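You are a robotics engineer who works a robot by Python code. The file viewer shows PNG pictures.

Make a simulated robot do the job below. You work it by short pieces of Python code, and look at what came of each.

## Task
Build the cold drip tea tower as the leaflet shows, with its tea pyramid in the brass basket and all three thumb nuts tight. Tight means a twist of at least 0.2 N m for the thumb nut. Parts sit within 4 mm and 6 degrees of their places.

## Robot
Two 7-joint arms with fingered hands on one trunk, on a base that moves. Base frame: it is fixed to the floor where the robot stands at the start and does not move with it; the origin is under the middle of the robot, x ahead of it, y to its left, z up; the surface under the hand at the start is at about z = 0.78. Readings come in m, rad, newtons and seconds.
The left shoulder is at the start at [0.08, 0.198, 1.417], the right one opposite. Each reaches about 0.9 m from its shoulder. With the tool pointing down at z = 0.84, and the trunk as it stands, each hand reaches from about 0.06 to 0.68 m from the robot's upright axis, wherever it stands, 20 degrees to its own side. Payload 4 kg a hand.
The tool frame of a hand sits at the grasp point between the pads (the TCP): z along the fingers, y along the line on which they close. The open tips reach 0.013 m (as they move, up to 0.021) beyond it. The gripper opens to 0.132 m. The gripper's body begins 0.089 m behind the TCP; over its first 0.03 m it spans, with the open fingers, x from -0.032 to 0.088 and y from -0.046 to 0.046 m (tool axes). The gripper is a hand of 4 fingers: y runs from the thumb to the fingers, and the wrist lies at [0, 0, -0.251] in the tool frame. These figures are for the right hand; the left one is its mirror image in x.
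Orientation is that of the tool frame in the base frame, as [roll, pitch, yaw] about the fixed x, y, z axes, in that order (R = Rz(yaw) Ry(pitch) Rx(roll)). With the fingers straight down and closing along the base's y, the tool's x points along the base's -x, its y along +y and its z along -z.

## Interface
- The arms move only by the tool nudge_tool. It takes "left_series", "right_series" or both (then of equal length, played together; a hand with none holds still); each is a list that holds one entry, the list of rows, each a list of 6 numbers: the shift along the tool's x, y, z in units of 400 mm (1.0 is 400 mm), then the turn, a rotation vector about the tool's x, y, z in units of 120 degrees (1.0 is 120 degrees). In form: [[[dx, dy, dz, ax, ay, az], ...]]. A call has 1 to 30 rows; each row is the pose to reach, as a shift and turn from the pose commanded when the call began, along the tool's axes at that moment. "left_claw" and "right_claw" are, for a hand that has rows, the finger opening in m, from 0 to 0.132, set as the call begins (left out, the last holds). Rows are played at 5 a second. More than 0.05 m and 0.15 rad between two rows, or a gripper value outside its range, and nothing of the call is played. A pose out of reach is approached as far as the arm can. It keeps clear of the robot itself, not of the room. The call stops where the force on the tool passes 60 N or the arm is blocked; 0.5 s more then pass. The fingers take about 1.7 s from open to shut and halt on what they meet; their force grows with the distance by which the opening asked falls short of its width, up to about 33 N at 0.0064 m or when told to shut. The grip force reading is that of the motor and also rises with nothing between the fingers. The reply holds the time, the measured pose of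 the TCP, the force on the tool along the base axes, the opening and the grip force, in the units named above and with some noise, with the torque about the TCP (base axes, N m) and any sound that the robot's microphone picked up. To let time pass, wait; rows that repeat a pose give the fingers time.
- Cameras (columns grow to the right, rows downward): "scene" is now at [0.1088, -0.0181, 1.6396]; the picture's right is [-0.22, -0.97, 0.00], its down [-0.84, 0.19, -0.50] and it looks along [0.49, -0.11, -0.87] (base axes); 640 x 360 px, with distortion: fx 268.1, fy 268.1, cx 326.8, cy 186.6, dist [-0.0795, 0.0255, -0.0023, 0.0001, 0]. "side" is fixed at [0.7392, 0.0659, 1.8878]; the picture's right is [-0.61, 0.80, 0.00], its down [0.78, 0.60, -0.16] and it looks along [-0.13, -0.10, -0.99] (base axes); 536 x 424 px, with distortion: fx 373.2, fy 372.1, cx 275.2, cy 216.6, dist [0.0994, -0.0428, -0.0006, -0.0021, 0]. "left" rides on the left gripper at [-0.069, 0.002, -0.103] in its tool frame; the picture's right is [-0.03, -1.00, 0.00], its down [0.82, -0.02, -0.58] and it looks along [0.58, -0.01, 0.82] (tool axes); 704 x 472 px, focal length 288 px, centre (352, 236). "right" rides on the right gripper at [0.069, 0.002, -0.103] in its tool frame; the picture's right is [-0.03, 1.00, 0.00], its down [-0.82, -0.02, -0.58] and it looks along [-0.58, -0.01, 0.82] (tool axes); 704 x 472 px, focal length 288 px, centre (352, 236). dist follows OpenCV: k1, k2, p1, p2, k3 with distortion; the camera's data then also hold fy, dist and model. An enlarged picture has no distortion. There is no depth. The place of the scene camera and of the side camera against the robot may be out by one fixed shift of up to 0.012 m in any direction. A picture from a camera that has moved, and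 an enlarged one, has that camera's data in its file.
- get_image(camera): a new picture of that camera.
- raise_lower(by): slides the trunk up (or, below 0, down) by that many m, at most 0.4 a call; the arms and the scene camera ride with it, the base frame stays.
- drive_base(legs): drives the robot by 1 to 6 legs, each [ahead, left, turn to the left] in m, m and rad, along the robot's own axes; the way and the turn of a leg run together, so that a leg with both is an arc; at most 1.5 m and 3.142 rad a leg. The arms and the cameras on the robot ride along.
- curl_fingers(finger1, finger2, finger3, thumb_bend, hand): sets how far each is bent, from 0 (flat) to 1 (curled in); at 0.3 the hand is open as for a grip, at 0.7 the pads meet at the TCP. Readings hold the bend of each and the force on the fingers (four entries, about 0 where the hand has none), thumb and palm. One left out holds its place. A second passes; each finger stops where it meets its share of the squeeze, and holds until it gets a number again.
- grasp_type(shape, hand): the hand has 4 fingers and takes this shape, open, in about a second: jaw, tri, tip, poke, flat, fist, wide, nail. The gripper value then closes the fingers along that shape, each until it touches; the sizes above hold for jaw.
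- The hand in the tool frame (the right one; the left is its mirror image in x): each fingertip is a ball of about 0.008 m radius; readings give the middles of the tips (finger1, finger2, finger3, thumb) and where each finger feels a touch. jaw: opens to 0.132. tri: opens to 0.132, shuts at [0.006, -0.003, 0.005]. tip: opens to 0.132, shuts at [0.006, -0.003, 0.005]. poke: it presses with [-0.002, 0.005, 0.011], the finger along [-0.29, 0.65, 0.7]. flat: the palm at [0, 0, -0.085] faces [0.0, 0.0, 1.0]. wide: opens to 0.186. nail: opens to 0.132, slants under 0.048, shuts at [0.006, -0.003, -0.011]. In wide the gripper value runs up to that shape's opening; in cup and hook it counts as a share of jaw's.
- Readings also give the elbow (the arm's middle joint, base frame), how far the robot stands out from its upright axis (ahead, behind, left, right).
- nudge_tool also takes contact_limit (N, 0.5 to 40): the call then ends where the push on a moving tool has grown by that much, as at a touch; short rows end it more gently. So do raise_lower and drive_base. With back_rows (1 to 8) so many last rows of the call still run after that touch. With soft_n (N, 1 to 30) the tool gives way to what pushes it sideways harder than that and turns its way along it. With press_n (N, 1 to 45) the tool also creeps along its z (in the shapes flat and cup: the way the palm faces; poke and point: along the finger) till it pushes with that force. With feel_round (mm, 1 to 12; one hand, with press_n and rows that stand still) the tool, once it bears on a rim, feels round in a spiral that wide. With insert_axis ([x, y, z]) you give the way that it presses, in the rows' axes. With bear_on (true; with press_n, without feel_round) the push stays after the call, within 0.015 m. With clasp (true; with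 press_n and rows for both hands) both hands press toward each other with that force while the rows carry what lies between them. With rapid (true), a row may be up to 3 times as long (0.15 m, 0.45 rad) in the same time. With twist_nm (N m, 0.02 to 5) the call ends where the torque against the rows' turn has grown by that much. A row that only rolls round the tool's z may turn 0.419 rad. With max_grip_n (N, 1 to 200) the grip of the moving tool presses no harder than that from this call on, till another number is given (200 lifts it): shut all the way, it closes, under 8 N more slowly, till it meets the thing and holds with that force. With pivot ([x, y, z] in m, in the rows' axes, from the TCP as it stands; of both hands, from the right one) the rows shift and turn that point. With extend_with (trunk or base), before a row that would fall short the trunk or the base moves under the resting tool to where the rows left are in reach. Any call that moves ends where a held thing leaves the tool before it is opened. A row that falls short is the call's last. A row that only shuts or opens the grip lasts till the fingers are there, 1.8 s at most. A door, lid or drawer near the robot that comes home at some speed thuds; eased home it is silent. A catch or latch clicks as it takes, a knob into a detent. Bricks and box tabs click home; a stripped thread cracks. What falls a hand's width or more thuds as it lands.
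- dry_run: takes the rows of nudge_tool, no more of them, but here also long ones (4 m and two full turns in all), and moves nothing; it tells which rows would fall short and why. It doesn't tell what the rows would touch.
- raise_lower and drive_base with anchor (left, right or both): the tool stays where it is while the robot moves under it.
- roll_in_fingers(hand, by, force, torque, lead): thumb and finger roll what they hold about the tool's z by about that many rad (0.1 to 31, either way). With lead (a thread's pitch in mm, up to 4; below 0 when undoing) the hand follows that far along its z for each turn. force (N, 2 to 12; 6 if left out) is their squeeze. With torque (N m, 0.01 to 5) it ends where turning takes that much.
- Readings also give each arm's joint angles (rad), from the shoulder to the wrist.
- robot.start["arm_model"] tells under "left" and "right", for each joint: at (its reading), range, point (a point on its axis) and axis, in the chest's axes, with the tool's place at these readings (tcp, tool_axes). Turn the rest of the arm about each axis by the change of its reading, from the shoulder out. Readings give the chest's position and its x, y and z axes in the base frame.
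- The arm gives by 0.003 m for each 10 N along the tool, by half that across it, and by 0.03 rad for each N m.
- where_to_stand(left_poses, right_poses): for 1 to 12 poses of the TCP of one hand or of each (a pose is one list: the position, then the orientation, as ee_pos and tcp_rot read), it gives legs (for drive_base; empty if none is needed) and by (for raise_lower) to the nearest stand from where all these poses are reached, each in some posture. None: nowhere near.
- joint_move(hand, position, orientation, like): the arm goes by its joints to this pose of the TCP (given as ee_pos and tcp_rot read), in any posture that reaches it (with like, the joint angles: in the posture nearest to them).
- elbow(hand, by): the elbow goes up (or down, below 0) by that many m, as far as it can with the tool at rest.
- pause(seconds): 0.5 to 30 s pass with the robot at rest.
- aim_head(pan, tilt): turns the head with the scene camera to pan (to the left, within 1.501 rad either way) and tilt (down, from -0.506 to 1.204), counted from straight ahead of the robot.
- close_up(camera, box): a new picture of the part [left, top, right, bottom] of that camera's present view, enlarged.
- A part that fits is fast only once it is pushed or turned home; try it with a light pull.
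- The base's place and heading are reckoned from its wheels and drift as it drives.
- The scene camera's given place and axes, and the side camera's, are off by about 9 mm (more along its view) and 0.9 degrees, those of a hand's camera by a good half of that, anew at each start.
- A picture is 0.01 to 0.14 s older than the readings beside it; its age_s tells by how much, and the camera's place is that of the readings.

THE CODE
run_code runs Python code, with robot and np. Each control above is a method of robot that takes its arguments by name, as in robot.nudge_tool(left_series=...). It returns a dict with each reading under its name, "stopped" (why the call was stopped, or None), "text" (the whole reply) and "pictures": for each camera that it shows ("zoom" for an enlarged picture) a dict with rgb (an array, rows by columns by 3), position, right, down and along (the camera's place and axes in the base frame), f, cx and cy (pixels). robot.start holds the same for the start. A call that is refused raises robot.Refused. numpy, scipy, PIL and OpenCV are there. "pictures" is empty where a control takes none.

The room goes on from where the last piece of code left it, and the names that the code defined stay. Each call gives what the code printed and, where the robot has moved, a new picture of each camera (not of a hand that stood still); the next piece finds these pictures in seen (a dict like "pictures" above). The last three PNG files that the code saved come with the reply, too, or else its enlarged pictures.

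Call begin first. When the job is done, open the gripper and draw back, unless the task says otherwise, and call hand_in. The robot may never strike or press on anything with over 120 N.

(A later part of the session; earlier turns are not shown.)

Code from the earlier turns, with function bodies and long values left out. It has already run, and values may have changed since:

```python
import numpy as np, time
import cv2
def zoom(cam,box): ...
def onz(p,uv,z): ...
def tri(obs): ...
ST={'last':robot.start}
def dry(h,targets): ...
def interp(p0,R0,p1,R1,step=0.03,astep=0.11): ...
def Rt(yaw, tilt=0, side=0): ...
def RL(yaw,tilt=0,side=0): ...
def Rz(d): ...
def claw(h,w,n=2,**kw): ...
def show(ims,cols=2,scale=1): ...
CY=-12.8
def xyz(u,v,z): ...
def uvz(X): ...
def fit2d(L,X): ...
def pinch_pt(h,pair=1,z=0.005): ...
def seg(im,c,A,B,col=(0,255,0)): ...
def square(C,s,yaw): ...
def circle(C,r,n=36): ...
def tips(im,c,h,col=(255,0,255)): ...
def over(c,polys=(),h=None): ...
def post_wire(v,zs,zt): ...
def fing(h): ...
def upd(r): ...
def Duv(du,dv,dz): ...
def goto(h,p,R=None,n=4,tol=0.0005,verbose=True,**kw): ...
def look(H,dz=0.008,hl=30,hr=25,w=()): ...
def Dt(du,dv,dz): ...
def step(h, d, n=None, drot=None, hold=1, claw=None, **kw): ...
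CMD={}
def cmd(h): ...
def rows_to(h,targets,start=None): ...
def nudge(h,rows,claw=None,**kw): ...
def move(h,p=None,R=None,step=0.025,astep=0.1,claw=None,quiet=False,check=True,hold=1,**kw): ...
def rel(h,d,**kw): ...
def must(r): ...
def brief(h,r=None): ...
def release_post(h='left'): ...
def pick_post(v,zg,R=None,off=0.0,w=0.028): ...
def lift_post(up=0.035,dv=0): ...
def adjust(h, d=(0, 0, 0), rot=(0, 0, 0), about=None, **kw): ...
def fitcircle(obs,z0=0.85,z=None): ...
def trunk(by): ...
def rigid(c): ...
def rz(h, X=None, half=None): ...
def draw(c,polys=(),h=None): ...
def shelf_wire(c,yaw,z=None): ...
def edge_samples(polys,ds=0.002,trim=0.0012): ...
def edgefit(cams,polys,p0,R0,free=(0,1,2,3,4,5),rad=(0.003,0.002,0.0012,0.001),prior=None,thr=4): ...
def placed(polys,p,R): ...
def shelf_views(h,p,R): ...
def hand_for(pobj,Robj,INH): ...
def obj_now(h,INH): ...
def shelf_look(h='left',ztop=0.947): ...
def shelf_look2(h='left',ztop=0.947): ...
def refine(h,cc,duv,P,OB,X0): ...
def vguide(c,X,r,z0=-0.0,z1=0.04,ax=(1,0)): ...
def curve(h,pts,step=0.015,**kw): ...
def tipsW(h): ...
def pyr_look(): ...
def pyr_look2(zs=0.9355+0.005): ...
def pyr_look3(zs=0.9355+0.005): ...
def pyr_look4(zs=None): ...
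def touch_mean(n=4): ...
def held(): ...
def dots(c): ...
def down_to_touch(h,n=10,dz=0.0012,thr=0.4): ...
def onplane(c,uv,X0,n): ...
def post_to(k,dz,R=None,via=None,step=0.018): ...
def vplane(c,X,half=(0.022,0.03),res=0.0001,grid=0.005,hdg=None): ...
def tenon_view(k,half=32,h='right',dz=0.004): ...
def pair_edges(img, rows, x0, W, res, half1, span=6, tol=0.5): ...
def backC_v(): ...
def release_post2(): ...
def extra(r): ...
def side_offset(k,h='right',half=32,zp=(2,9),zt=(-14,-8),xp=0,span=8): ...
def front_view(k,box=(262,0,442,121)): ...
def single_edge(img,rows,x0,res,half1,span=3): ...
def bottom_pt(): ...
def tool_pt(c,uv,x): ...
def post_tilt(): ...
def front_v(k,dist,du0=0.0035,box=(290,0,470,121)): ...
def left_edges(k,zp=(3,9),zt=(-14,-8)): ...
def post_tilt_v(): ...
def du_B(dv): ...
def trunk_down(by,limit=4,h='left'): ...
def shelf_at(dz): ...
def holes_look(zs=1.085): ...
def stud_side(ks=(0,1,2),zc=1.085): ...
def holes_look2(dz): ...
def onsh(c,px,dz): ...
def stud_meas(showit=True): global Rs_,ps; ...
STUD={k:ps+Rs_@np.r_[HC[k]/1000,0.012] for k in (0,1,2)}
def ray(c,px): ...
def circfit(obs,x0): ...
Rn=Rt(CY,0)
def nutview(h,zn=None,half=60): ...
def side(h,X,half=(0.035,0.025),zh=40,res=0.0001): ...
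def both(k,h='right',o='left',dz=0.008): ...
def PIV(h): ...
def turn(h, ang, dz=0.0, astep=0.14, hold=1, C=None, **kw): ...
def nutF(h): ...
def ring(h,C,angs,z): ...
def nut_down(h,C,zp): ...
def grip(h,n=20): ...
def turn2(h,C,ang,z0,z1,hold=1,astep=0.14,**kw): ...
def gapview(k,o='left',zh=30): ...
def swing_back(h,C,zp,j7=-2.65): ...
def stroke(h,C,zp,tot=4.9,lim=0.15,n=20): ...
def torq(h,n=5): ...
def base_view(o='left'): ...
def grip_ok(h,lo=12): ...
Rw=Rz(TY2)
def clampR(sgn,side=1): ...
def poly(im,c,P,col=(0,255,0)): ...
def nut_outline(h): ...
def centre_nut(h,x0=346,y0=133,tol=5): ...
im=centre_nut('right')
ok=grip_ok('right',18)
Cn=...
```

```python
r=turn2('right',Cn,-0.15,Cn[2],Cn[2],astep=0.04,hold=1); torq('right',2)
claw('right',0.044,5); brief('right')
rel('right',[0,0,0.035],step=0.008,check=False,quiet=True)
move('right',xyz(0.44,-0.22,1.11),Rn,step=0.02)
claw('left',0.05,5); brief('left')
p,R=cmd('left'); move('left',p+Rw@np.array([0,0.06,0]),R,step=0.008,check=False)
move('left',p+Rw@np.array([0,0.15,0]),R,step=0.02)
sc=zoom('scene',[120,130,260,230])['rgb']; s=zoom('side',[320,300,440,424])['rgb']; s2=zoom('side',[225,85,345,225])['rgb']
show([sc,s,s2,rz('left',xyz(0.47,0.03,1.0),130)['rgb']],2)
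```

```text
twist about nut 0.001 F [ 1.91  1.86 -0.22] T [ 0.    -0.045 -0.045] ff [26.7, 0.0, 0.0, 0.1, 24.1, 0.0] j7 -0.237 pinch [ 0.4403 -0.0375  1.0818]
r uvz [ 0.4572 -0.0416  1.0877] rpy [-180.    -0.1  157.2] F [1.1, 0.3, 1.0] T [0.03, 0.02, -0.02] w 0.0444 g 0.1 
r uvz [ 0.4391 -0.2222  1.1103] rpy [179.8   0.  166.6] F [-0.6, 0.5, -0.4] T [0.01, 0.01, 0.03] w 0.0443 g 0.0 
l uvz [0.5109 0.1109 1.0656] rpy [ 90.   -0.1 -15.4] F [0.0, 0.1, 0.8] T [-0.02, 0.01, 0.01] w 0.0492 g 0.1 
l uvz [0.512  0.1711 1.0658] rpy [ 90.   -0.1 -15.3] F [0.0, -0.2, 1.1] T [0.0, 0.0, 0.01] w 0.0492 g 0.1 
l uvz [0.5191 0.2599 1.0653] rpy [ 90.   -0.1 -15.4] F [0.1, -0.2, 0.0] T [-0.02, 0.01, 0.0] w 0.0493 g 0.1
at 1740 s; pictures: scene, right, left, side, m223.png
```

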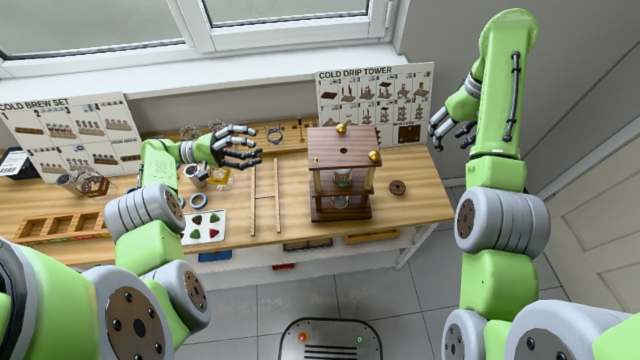

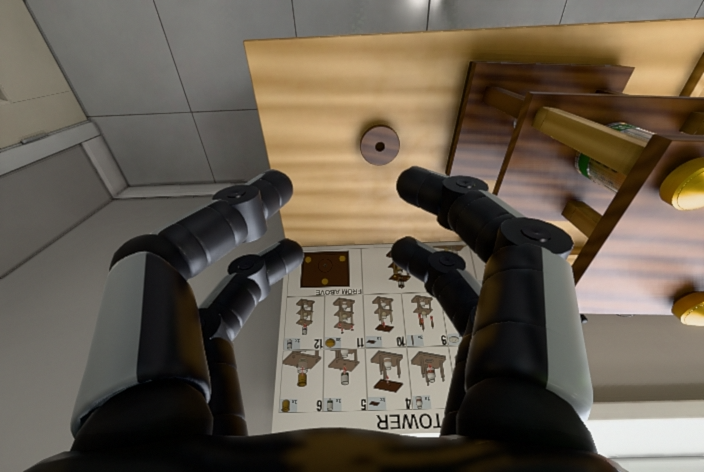

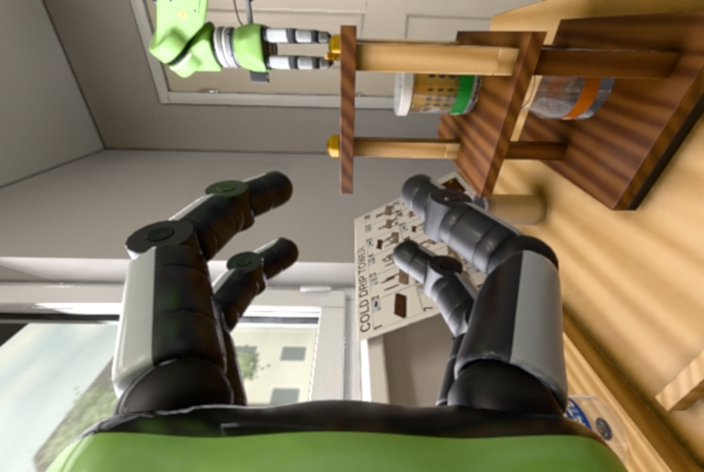

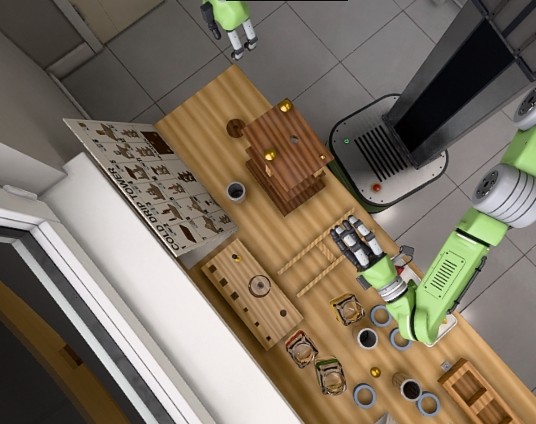

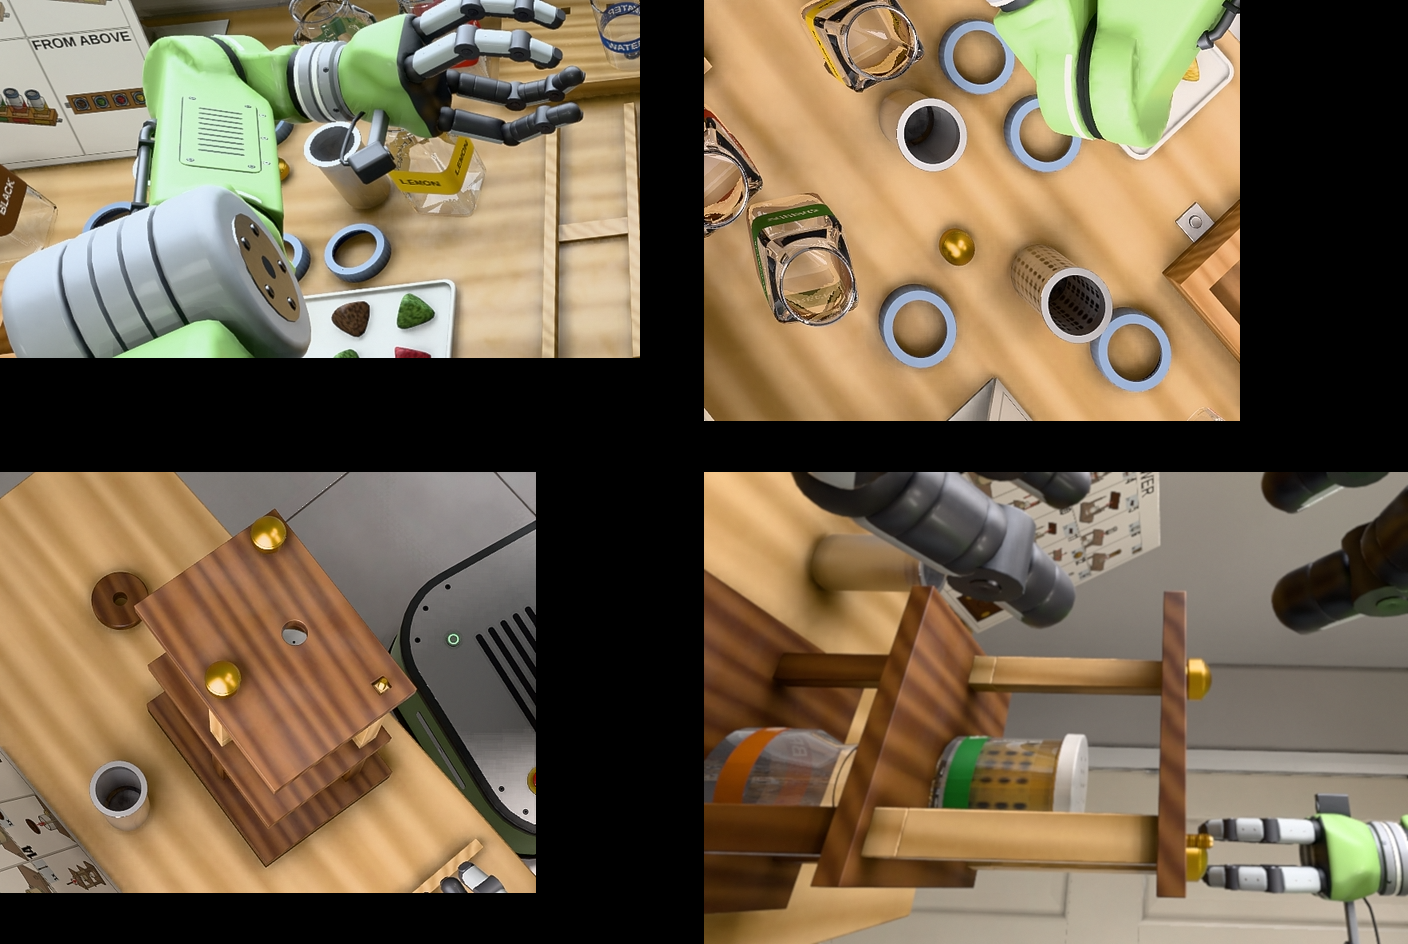

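```python
cz=zoom('side',[320,300,440,424])
for nm,px,z in(('nut',(253,247),0.793),('tube1 top',(228,133),0.88),('tube1 foot',(205,120),0.781),('tube2 top',(372,305),0.88),('tube2 foot',(337,272),0.781),('ring back',(215,327),0.795),('green mouth',(111,285),0.925),('lemon mouth',(180,35),0.925),('ring1',(275,55),0.795),('ring2',(340,132),0.795),('leaflet corner',(290,380),0.783)):
    print(nm,uvz(onz(cz,px,z)))
cs2=zoom('side',[225,85,345,225]); print('nut A by side cam',uvz(onz(cs2,(268,62),1.087)),'nut C',uvz(onz(cs2,(222,206),1.087)),'lid',uvz(onz(cs2,(120,127),0.795)))
print(ST['last']['robot x, y, heading'],ST['last']['stands out'],uvz(ST['last']['chest position']))
```

```text
nut [0.6576 0.5935 0.793 ]
tube1 top [0.6212 0.4926 0.88  ]
tube1 foot [0.6204 0.4993 0.781 ]
tube2 top [0.6222 0.6497 0.88  ]
tube2 foot [0.6183 0.6551 0.781 ]
ring back [0.7213 0.6177 0.795 ]
green mouth [0.7566 0.5036 0.925 ]
lemon mouth [0.6057 0.4081 0.925 ]
ring1 [0.5434 0.4946 0.795 ]
ring2 [0.5442 0.5729 0.795 ]
leaflet corner [0.7025 0.6897 0.783 ]
nut A by side cam [ 0.4402 -0.0574  1.087 ] nut C [0.5392 0.0071 1.087 ] lid [ 0.5041 -0.2032  0.795 ]
[-0.0245, 0.1477, -0.389] [0.613, 0.275, 0.524, 0.34] [-0.0573  0.1389  1.3811]
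at 1740 s; pictures: 2417_zoom.png, 2418_zoom.png
```

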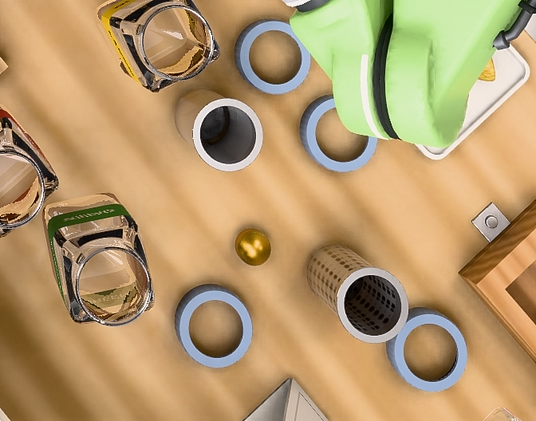

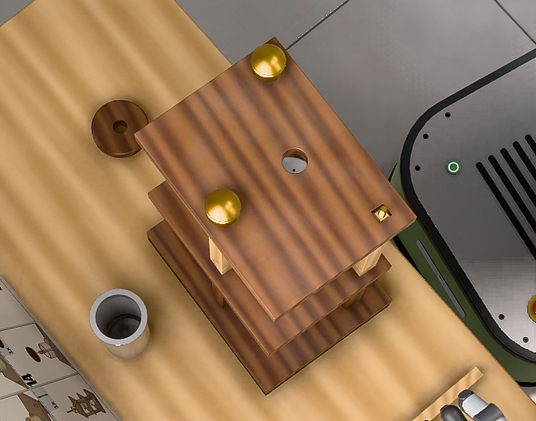

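```python
move('right',xyz(0.34,-0.37,1.10),Rn,step=0.02)
move('left',xyz(0.52,0.42,1.06),RL(CY-14,0),astep=0.1,step=0.02)
def drive(du,dv):
    hd=ST['last']['robot x, y, heading'][2]; d=Rz(-np.degrees(hd))@Duv(du,dv,0)
    r=upd(robot.drive_base(legs=[[float(d[0]),float(d[1]),0]])); extra(r); CMD.clear(); print(r['stopped'],r['robot x, y, heading'],uvz(r['chest position'])); brief('left'); brief('right')
drive(0.10,0.12)
```

```text
r uvz [ 0.341  -0.37    1.1014] rpy [180.    0.1 167.2] F [-1.0, -1.2, 0.0] T [0.01, 0.01, -0.01] w 0.0443 g 0.0 
l uvz [0.5213 0.4201 1.0593] rpy [180.    0.2 -26.8] F [0.0, -0.6, 0.3] T [-0.03, 0.02, 0.0] w 0.0493 g 0.0 
None [0.0985, 0.2436, -0.397] [0.049  0.2597 1.3974]
l uvz [0.6252 0.542  1.0575] rpy [179.7   0.2 -26.9] F [-0.1, 0.5, -0.1] T [0.0, 0.01, 0.0] w 0.0493 g 0.0 
r uvz [ 0.4447 -0.2473  1.1011] rpy [-179.9   -0.1  167.1] F [0.7, 0.8, -0.2] T [0.0, -0.02, -0.01] w 0.0443 g 0.0
at 1749 s; pictures: scene, right, left, side
```

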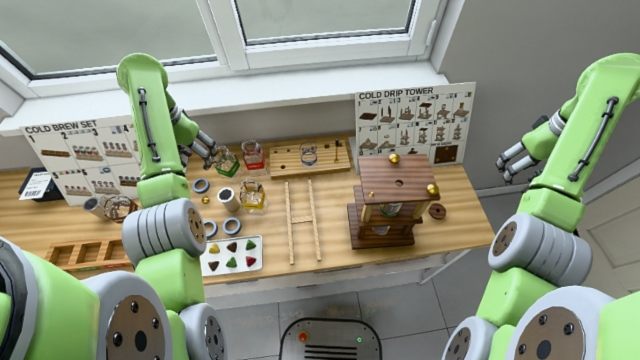

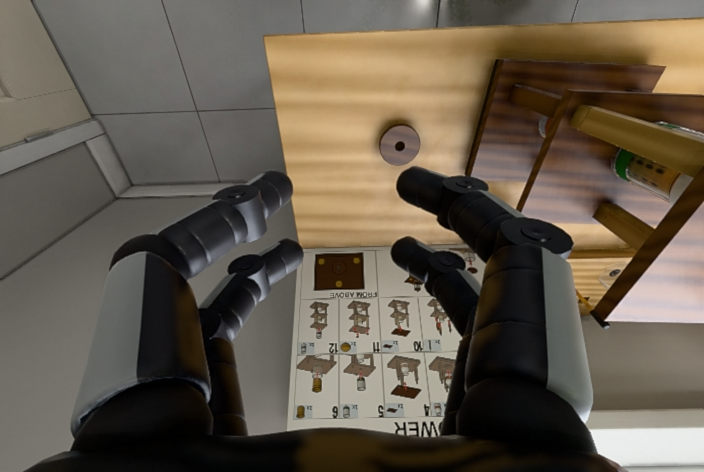

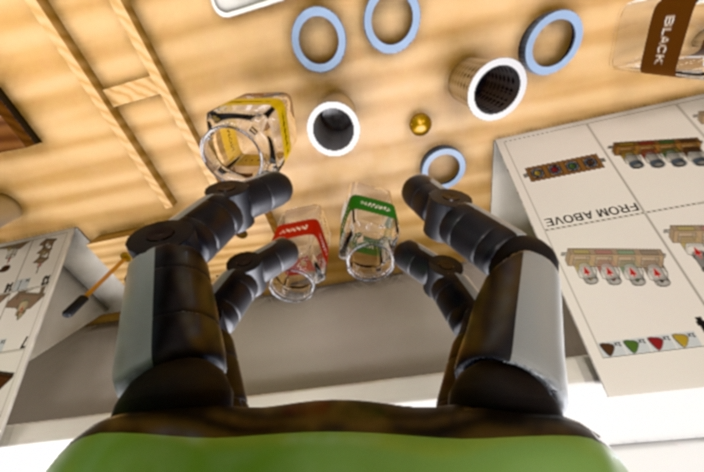

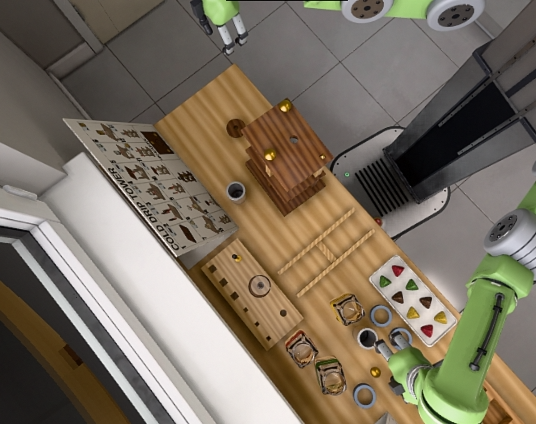

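```python
c1=rz('left',xyz(0.63,0.61,0.83),95)
r=upd(robot.raise_lower(by=-0.07)); CMD.clear()
Rl=RL(CY-14,0)
move('left',xyz(0.675,0.615,0.955),Rl,step=0.015,hold=2)
c2=rz('left'); print(uvz(c1['position']),uvz(c2['position']))
show([c1['rgb'],c2['rgb']],2)
```

```text
l uvz [0.6743 0.6166 0.9551] rpy [179.9   0.2 -26.9] F [-0.2, 0.9, -0.1] T [0.01, 0.0, 0.01] w 0.0493 g 0.0 
[0.5542 0.5615 1.1715] [0.6034 0.6345 1.0688]
at 1752 s; pictures: scene, right, left, side, m224.png
```

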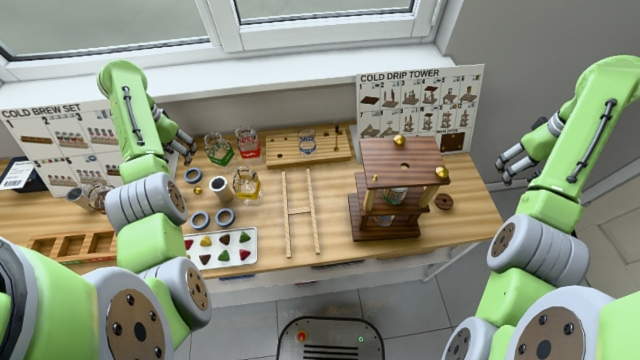

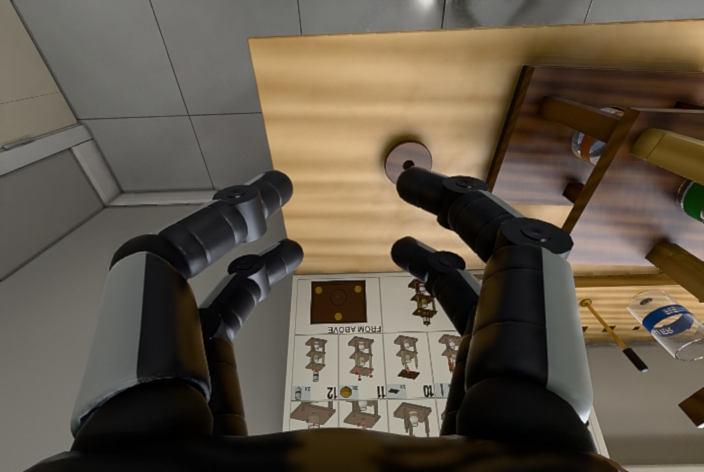

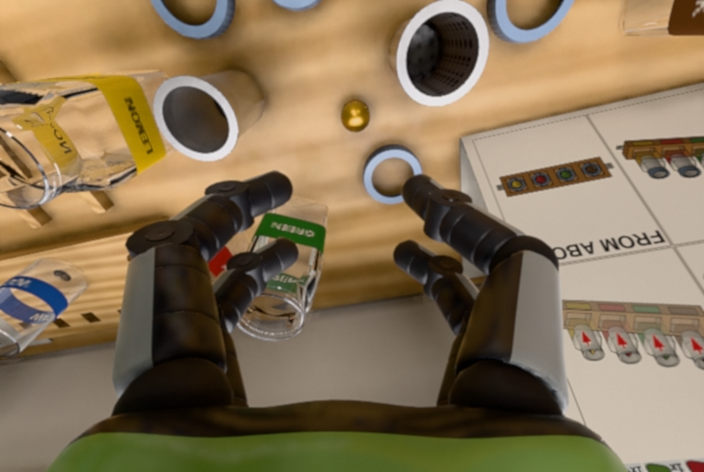

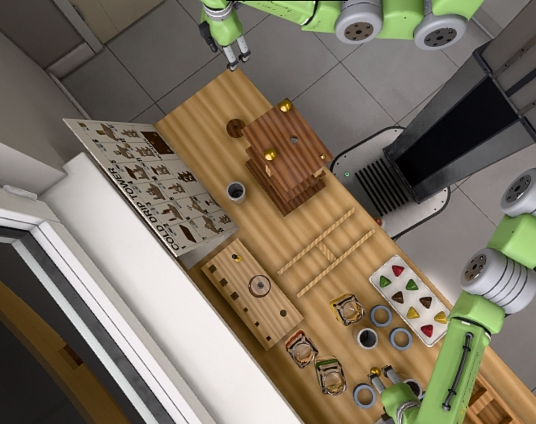

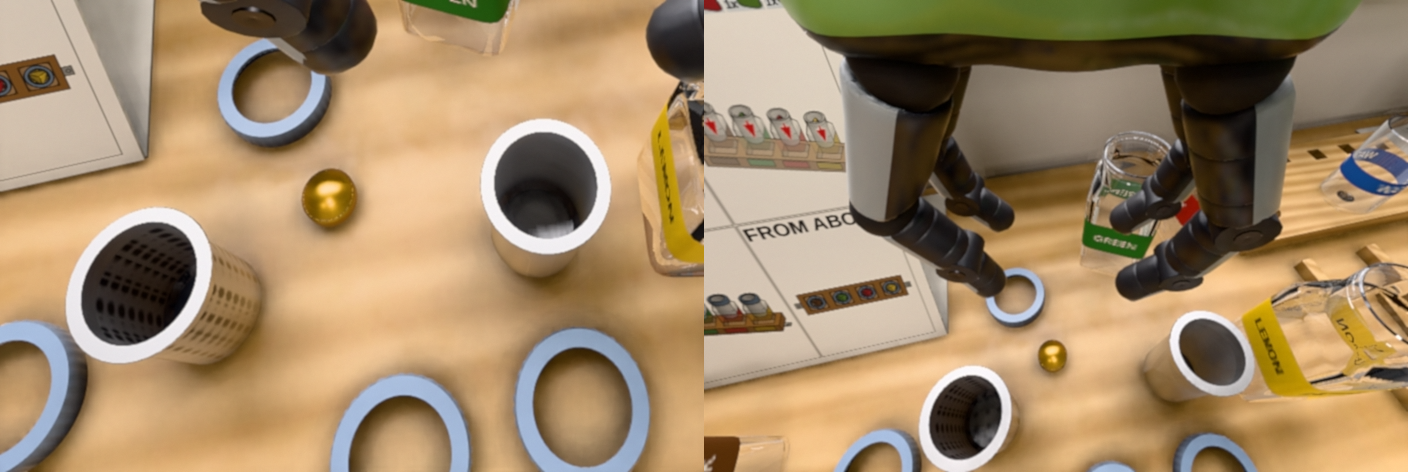

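```python
N3,e=tri([(c1,(329,195)),(c2,(349,355))]); print('nut',uvz(N3),e, uvz(onz(c2,(349,355),0.793)))
t2,e=tri([(c1,(139,285)),(c2,(262,419))]); print('tube2',uvz(t2),e,'r',np.linalg.norm(onz(c1,(66,300),t2[2])-onz(c1,(212,268),t2[2]))/2)
t1,e=tri([(c1,(546,186)),(c2,(508,353))]); print('tube1',uvz(t1),e)
rg=onz(c2,(312,297),0.795); print('ring',uvz(rg)); print('leaflet corner',uvz(onz(c2,(243,335),0.783)))
N3=onz(c2,(349,355),0.793)
for psi in (-8,-14,-20,-26):
    f=Rz(CY+psi)[:,0]; l=Rz(CY+psi)[:,1]
    print(psi,[(nm,round((X-N3)@f*1000),round((X-N3)@l*1000)) for nm,X in(('t2',t2),('t1',t1),('ring',rg))])
```

```text
nut [0.6589 0.6234 0.7952] [0.4, 0.4] [0.6597 0.6232 0.793 ]
tube2 [0.6204 0.6829 0.8725] [0.2, 0.2] r 0.02633514104201513
tube1 [0.6221 0.5248 0.8702] [0.2, 0.2]
ring [0.7211 0.6477 0.795 ]
leaflet corner [0.7023 0.7194 0.783 ]
-8 [('t2', -47, 54), ('t1', -23, -103), ('ring', 57, 33)]
-14 [('t2', -53, 48), ('t1', -12, -105), ('ring', 54, 39)]
-20 [('t2', -57, 42), ('t1', -1, -105), ('ring', 49, 44)]
-26 [('t2', -62, 36), ('t1', 10, -105), ('ring', 44, 49)]
at 1752 s; pictures: none, as the robot has not moved
```

```python
Rl=RL(CY-100,0)
claw('left',0.034,2,max_grip_n=20)
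P3=np.r_[N3[:2],0.93]-Rl@PIV('left')
print(dry('left',interp(*cmd('left'),P3+[0,0,0.02],Rl,0.03,0.2)+[(np.r_[P3[:2],0.794],Rl)]))
move('left',P3+[0,0,0.02],Rl,astep=0.1); print(ST['last']['left_joint angles'])
move('left',np.r_[P3[:2],0.895],Rl,step=0.012,hold=2)
c=rz('left'); p,R=cmd('left')
fp=[circle(np.r_[(p+R@np.array([sx,sy,0]))[:2],0.781],0.008,12) for sx in(-0.018,0.018) for sy in(-0.025,0.025)]
show([draw(c,fp+[circle(N3,0.0136,24)]),draw(rz('left',N3,90),fp+[circle(N3,0.0136,24)])],2)
```

```text
every row is in reach
l uvz [0.6569 0.6052 0.9528] rpy [-180.     0.1 -112.9] F [-0.5, -0.1, -0.8] T [0.01, 0.02, 0.02] w 0.0337 g 0.1 
[0.496, 0.367, 0.744, 0.826, 0.988, -2.506, -2.653]
l uvz [0.6572 0.6048 0.8939] rpy [ 180.     0.1 -112.9] F [-0.4, 0.3, -0.6] T [0.0, 0.03, -0.02] w 0.0338 g 0.0
at 1759 s; pictures: scene, left, side, m225.png
```

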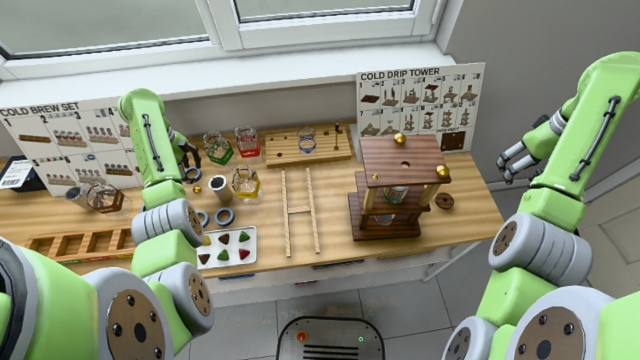

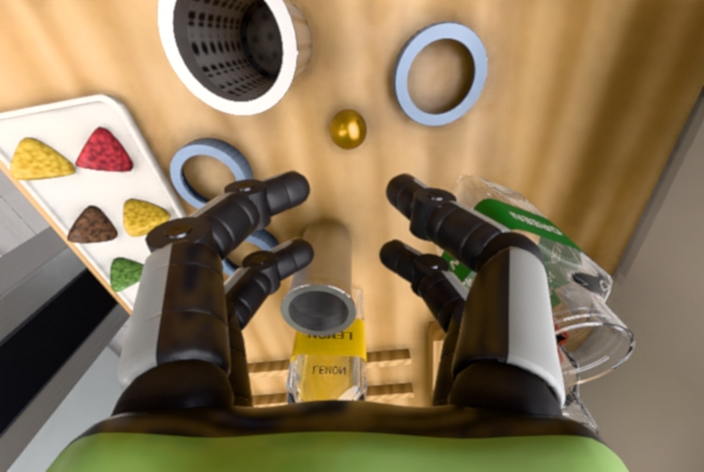

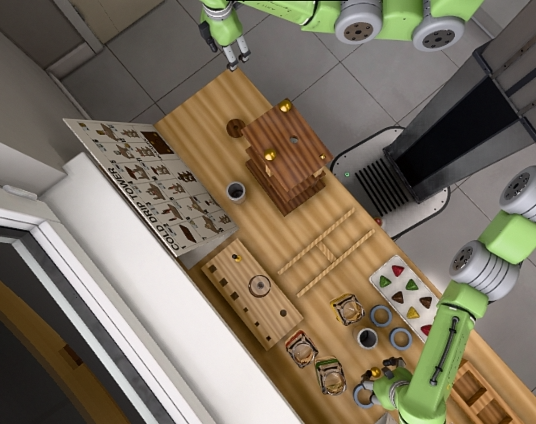

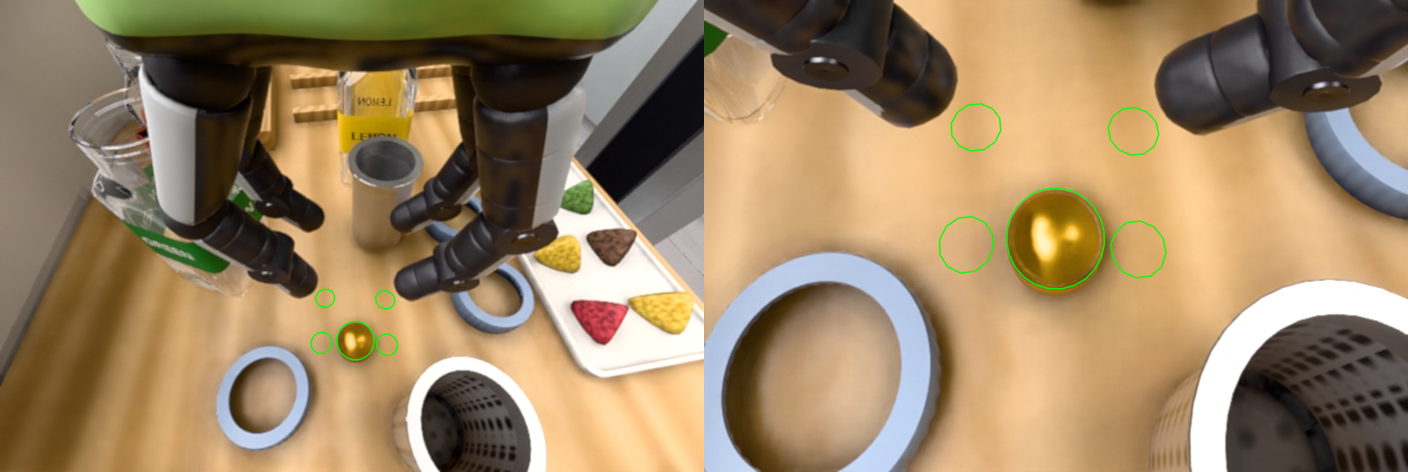

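```python
r=move('left',np.r_[P3[:2],0.803],Rl,step=0.006,check=False,hold=2,contact_limit=2.5); fing('left')
c,im=nutview('left',0.793,half=70); show([im,rz('left')['rgb']],2)
```

```text
l uvz [0.6578 0.6045 0.8024] rpy [ 180.     0.1 -112.9] F [-0.7, -0.3, 0.1] T [0.02, -0.01, 0.03] w 0.0338 g 0.2 
   w 0.0338 g 0.2 ff [0.0, 0.0, 0.1, 0.0, 0.0, 0.1] tips [[-0.0181, 0.0251, 0.0057], [0.0181, 0.0255, 0.005], [0.0189, -0.0248, 0.0053], [-0.0175, -0.0249, 0.0055]] []
at 1763 s; pictures: scene, left, side, m226.png
```

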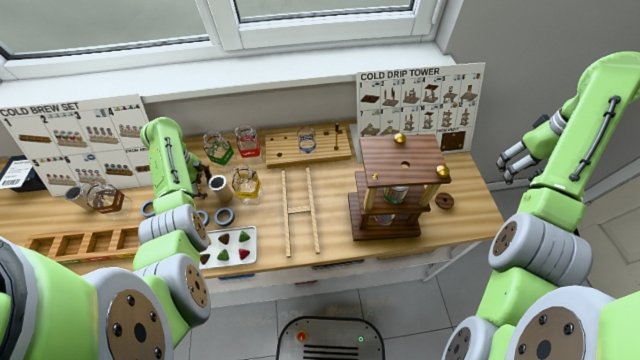

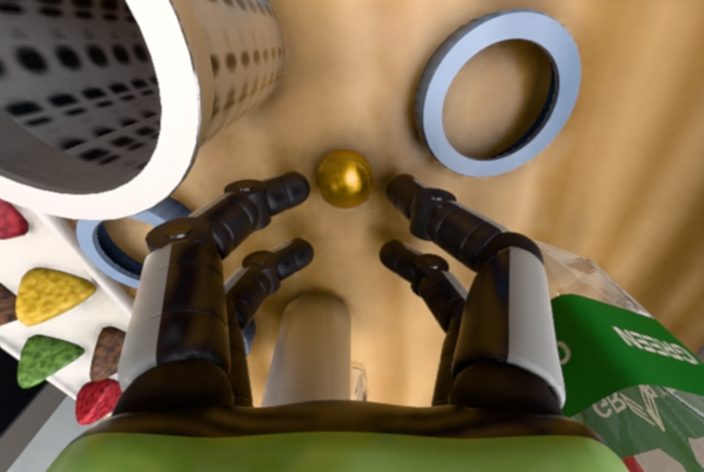

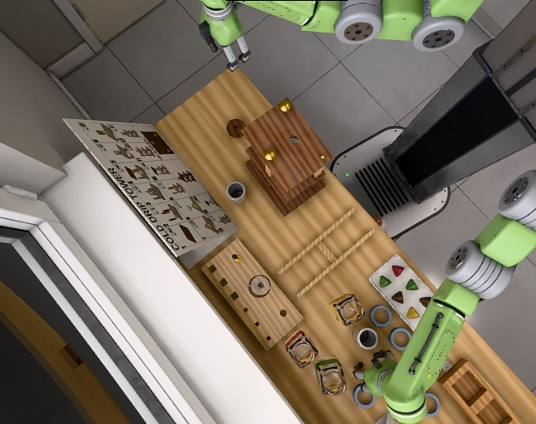

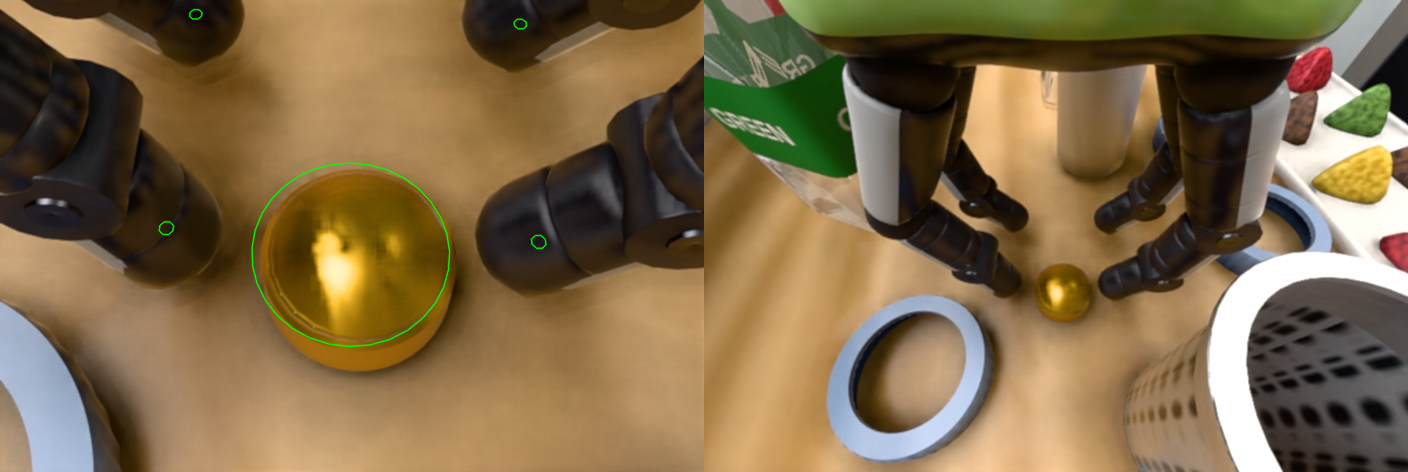

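```python
down_to_touch('left',n=12,dz=0.0012)
rel('left',[0,0,0.0008],step=0.002,check=False,quiet=True)
c,im=nutview('left',half=70)
r=claw('left',0.0,8,max_grip_n=20); upd(robot.pause(seconds=0.6)); brief('left'); fing('left'); print(grip_ok('left'))
if grip_ok('left'):
    rel('left',[0,0,0.02],step=0.006,check=False); fing('left')
c,im2=nutview('left',half=70); show([im,im2],2)
```

```text
touch at [0.6578 0.6058 0.7946] cmd [0.6574 0.605  0.7944] [1.1, 0.0, 0.4, 0.0, 0.1, 0.1] [[-0.0169, 0.0238, 0.0147], None, [0.0199, -0.0248, 0.0135], None]
l uvz [0.658  0.6059 0.7945] rpy [ 180.     0.1 -112.9] F [-0.1, -0.7, -0.2] T [0.0, 0.0, 0.01] w 0.012 g 20.1 
   w 0.012 g 20.1 ff [17.4, 0.0, 0.1, 0.1, 17.3, 0.0] tips [[-0.0179, 0.0189, 0.0037], [0.0171, 0.0058, 0.0039], [0.0185, -0.0027, 0.0036], [-0.0176, -0.0156, 0.005]] [('left_touch', [[-0.0177, 0.0138, 0.0037], None, None, [-0.0192, -0.011, 0.0049]])]
True
l uvz [0.6582 0.6054 0.8151] rpy [-180.     0.1 -112.9] F [0.9, 1.0, -0.2] T [-0.03, 0.01, -0.01] w 0.012 g 19.9 
   w 0.012 g 19.9 ff [17.3, 0.1, 0.0, 0.1, 17.3, 0.0] tips [[-0.0179, 0.0189, 0.0037], [0.0171, 0.0058, 0.0039], [0.0185, -0.0027, 0.0036], [-0.0176, -0.0156, 0.005]] [('left_touch', [[-0.0181, 0.0138, 0.0037], None, None, [-0.0188, -0.0108, 0.005]])]
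at 1772 s; pictures: scene, left, side, m227.png
```

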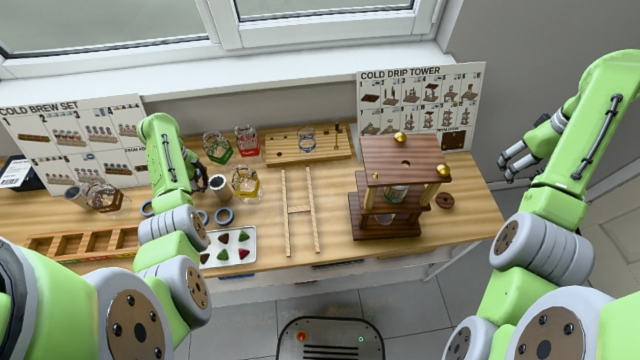

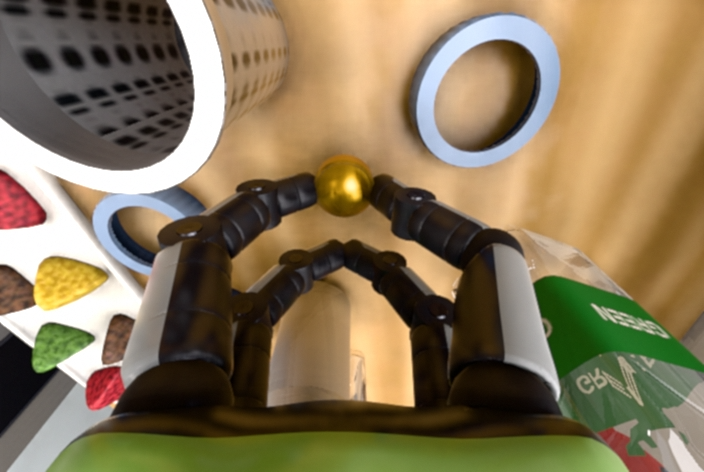

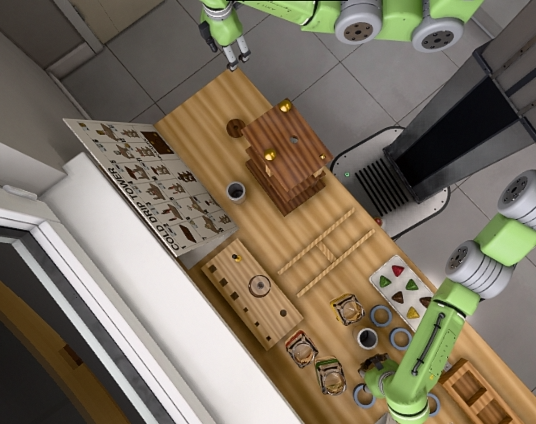

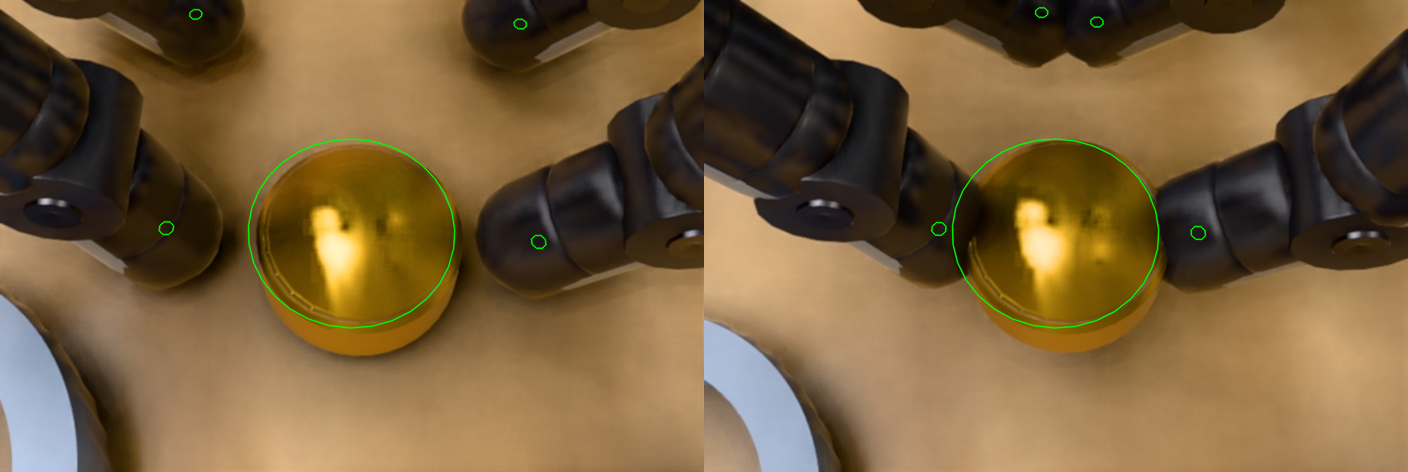

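```python
p,R=cmd('left'); move('left',np.r_[p[:2],0.99],R,step=0.012); fing('left')
up=ST['last']['trunk travel left (down, up)'][1]-0.003; r=upd(robot.raise_lower(by=up)); CMD.clear(); print(up)
drive(-0.129,-0.10); fing('left')
```

```text
l uvz [0.6565 0.6039 0.9905] rpy [ 180.     0.1 -112.9] F [-0.1, -0.4, -0.9] T [-0.01, -0.01, -0.03] w 0.012 g 19.7 
   w 0.012 g 19.7 ff [17.3, 0.0, 0.0, 0.0, 17.3, 0.1] tips [[-0.0179, 0.0189, 0.0037], [0.0171, 0.0058, 0.0039], [0.0185, -0.0027, 0.0036], [-0.0176, -0.0156, 0.005]] [('left_touch', [[-0.0182, 0.0142, 0.0039], None, None, [-0.0194, -0.0112, 0.0049]])]
0.106
None [-0.0439, 0.1789, -0.395] [-0.0838  0.1582  1.4235]
l uvz [0.5271 0.5044 1.0969] rpy [-180.     0.2 -112.9] F [0.4, -0.1, -0.5] T [0.0, 0.01, -0.03] w 0.012 g 19.9 
r uvz [ 0.3116 -0.3496  1.136 ] rpy [179.7   0.1 166.9] F [0.3, -1.1, -0.7] T [0.02, -0.02, 0.01] w 0.0443 g 0.0 
   w 0.012 g 19.9 ff [17.2, 0.0, 0.0, 0.0, 17.2, 0.0] tips [[-0.0179, 0.0189, 0.0037], [0.0171, 0.0058, 0.0039], [0.0185, -0.0027, 0.0036], [-0.0176, -0.0156, 0.005]] [('left_touch', [[-0.0174, 0.0141, 0.0044], None, None, [-0.0191, -0.0111, 0.0051]])]
at 1779 s; pictures: scene, right, left, side
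```

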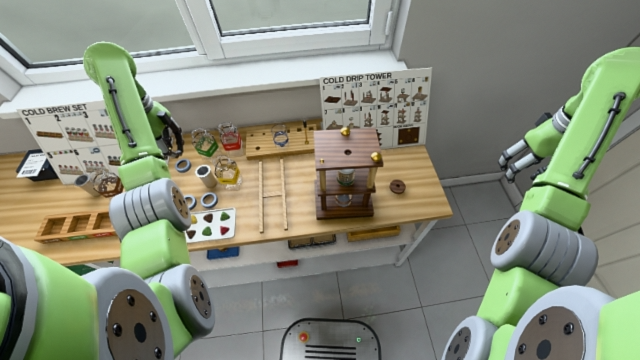

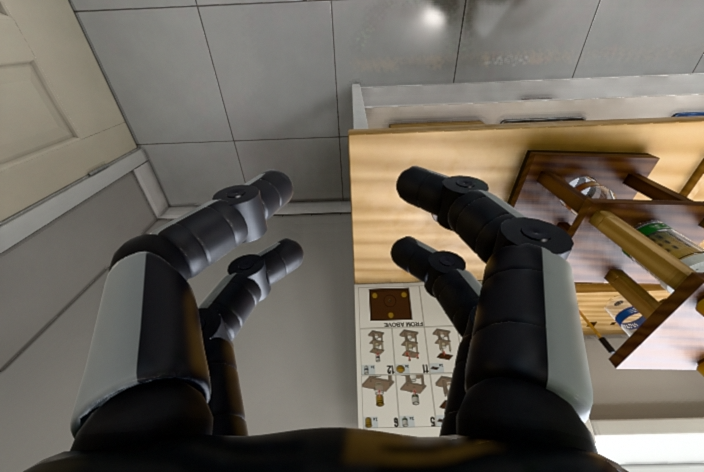

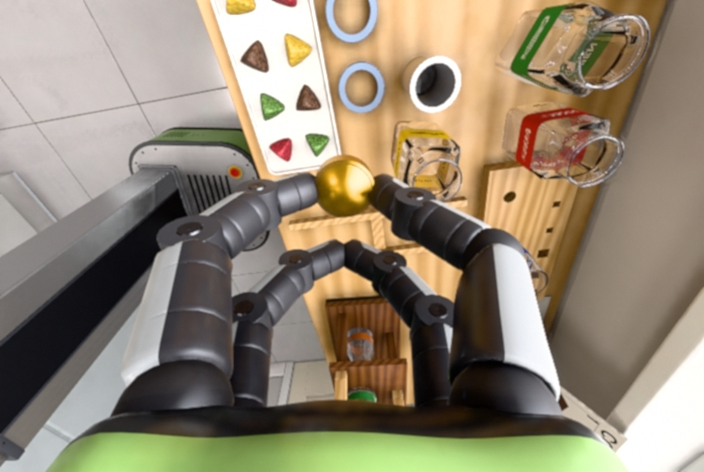

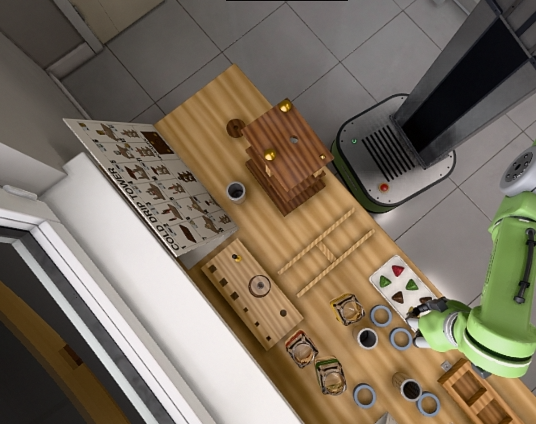

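```python
move('right',xyz(0.42,-0.26,1.10),Rt(CY+45,14),astep=0.1,quiet=True)
move('right',xyz(0.49,-0.18,1.065),Rt(CY+88,28),astep=0.1)
Rm=RL(CY,0)
move('left',xyz(0.50,0.28,1.135),RL(CY-40,0),astep=0.1,quiet=True); print(ST['last']['left_joint angles'])
move('left',np.r_[STUD[1][:2],1.128]-Rm@PIV('left'),Rm,astep=0.1,step=0.015,hold=2); print(ST['last']['left_joint angles'],ST['last']['chest position']); fing('left')
o1=side('left',STUD[1]+[0,0,0.012],half=(0.045,0.024),zh=75); o2=side('right',STUD[1]+[0,0,0.012],half=(0.045,0.024),zh=45)
show([o1,o2],2)
```

```text
r uvz [ 0.4908 -0.1771  1.0659] rpy [ 179.9   28.1 -105.3] F [-0.3, 0.1, 0.9] T [-0.01, 0.01, 0.02] w 0.0443 g 0.1 
[0.049, 0.04, 1.578, 0.347, 1.044, -2.574, -1.1]
l uvz [0.4664 0.1078 1.1329] rpy [-179.9   -0.2  -13.1] F [-0.6, 0.0, -1.6] T [0.01, -0.02, -0.01] w 0.0127 g 20.1 
[-0.316, 0.192, 1.515, 0.222, 0.974, -2.491, -0.11] [-0.0425, 0.174, 1.4185]
   w 0.0127 g 20.1 ff [18.1, 0.0, 0.0, 0.0, 18.3, 0.0] tips [[-0.0179, 0.0189, 0.0037], [0.0171, 0.0058, 0.0039], [0.0185, -0.0027, 0.0036], [-0.018, -0.0154, 0.004]] [('left_touch', [[-0.0181, 0.015, 0.0041], None, None, [-0.0178, -0.0107, 0.0044]])]
view 1.6 cam [0.3923 0.1093 1.2467]
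view 98.1 cam [ 0.481  -0.2939  1.1263]
at 1790 s; pictures: scene, right, left, side, m228.png
```

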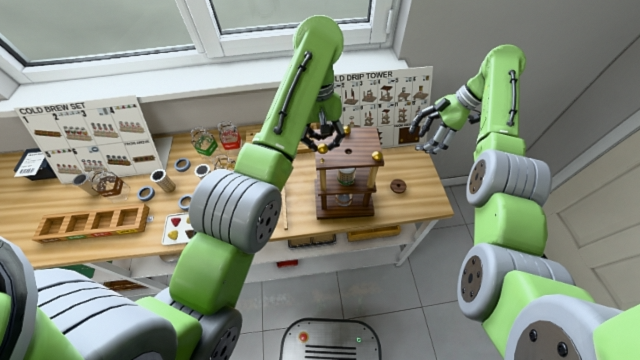

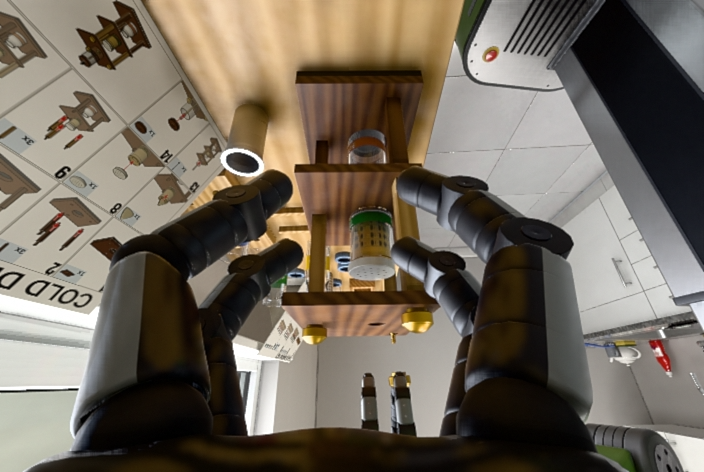

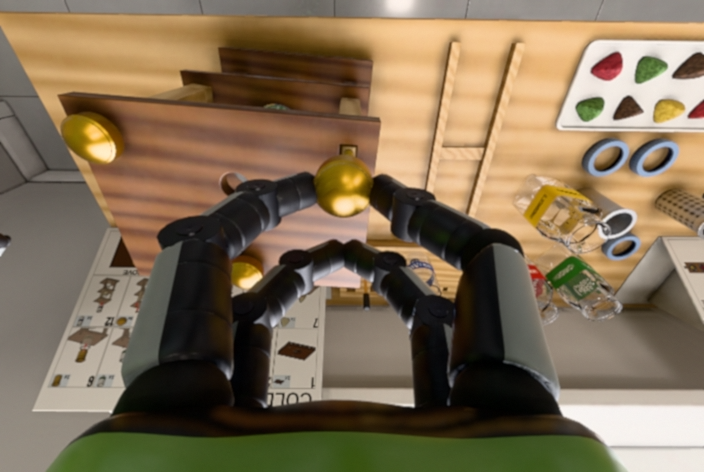

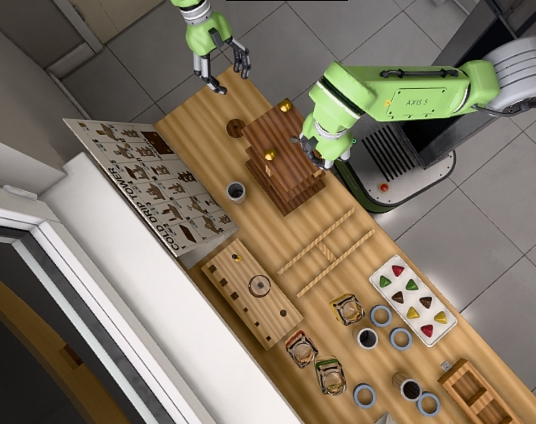

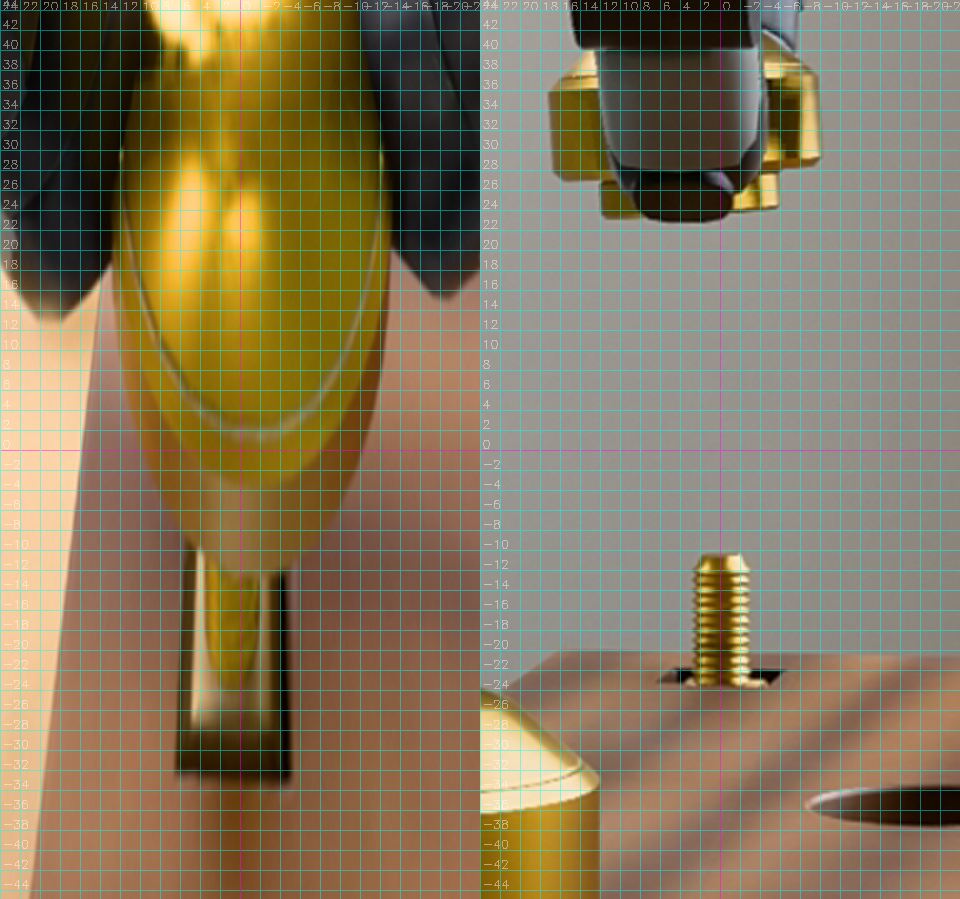

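```python
p,R=cmd('left'); nb=p+R@PIV('left')-[0,0,0.009]
adjust('left',(3.2,1.8,-15),(0,3.2,0),about=nb)
both(1,'left','right')
```

```text
l uvz [0.4702 0.1076 1.1183] rpy [-179.6    3.   -12.8] F [0.3, -0.6, -0.2] T [0.01, -0.02, -0.02] w 0.0127 g 19.6 
view 0.8 cam [0.4026 0.1097 1.2349]
view 98.1 cam [ 0.481  -0.2939  1.1263]
at 1792 s; pictures: scene, left, side, m229.png
```

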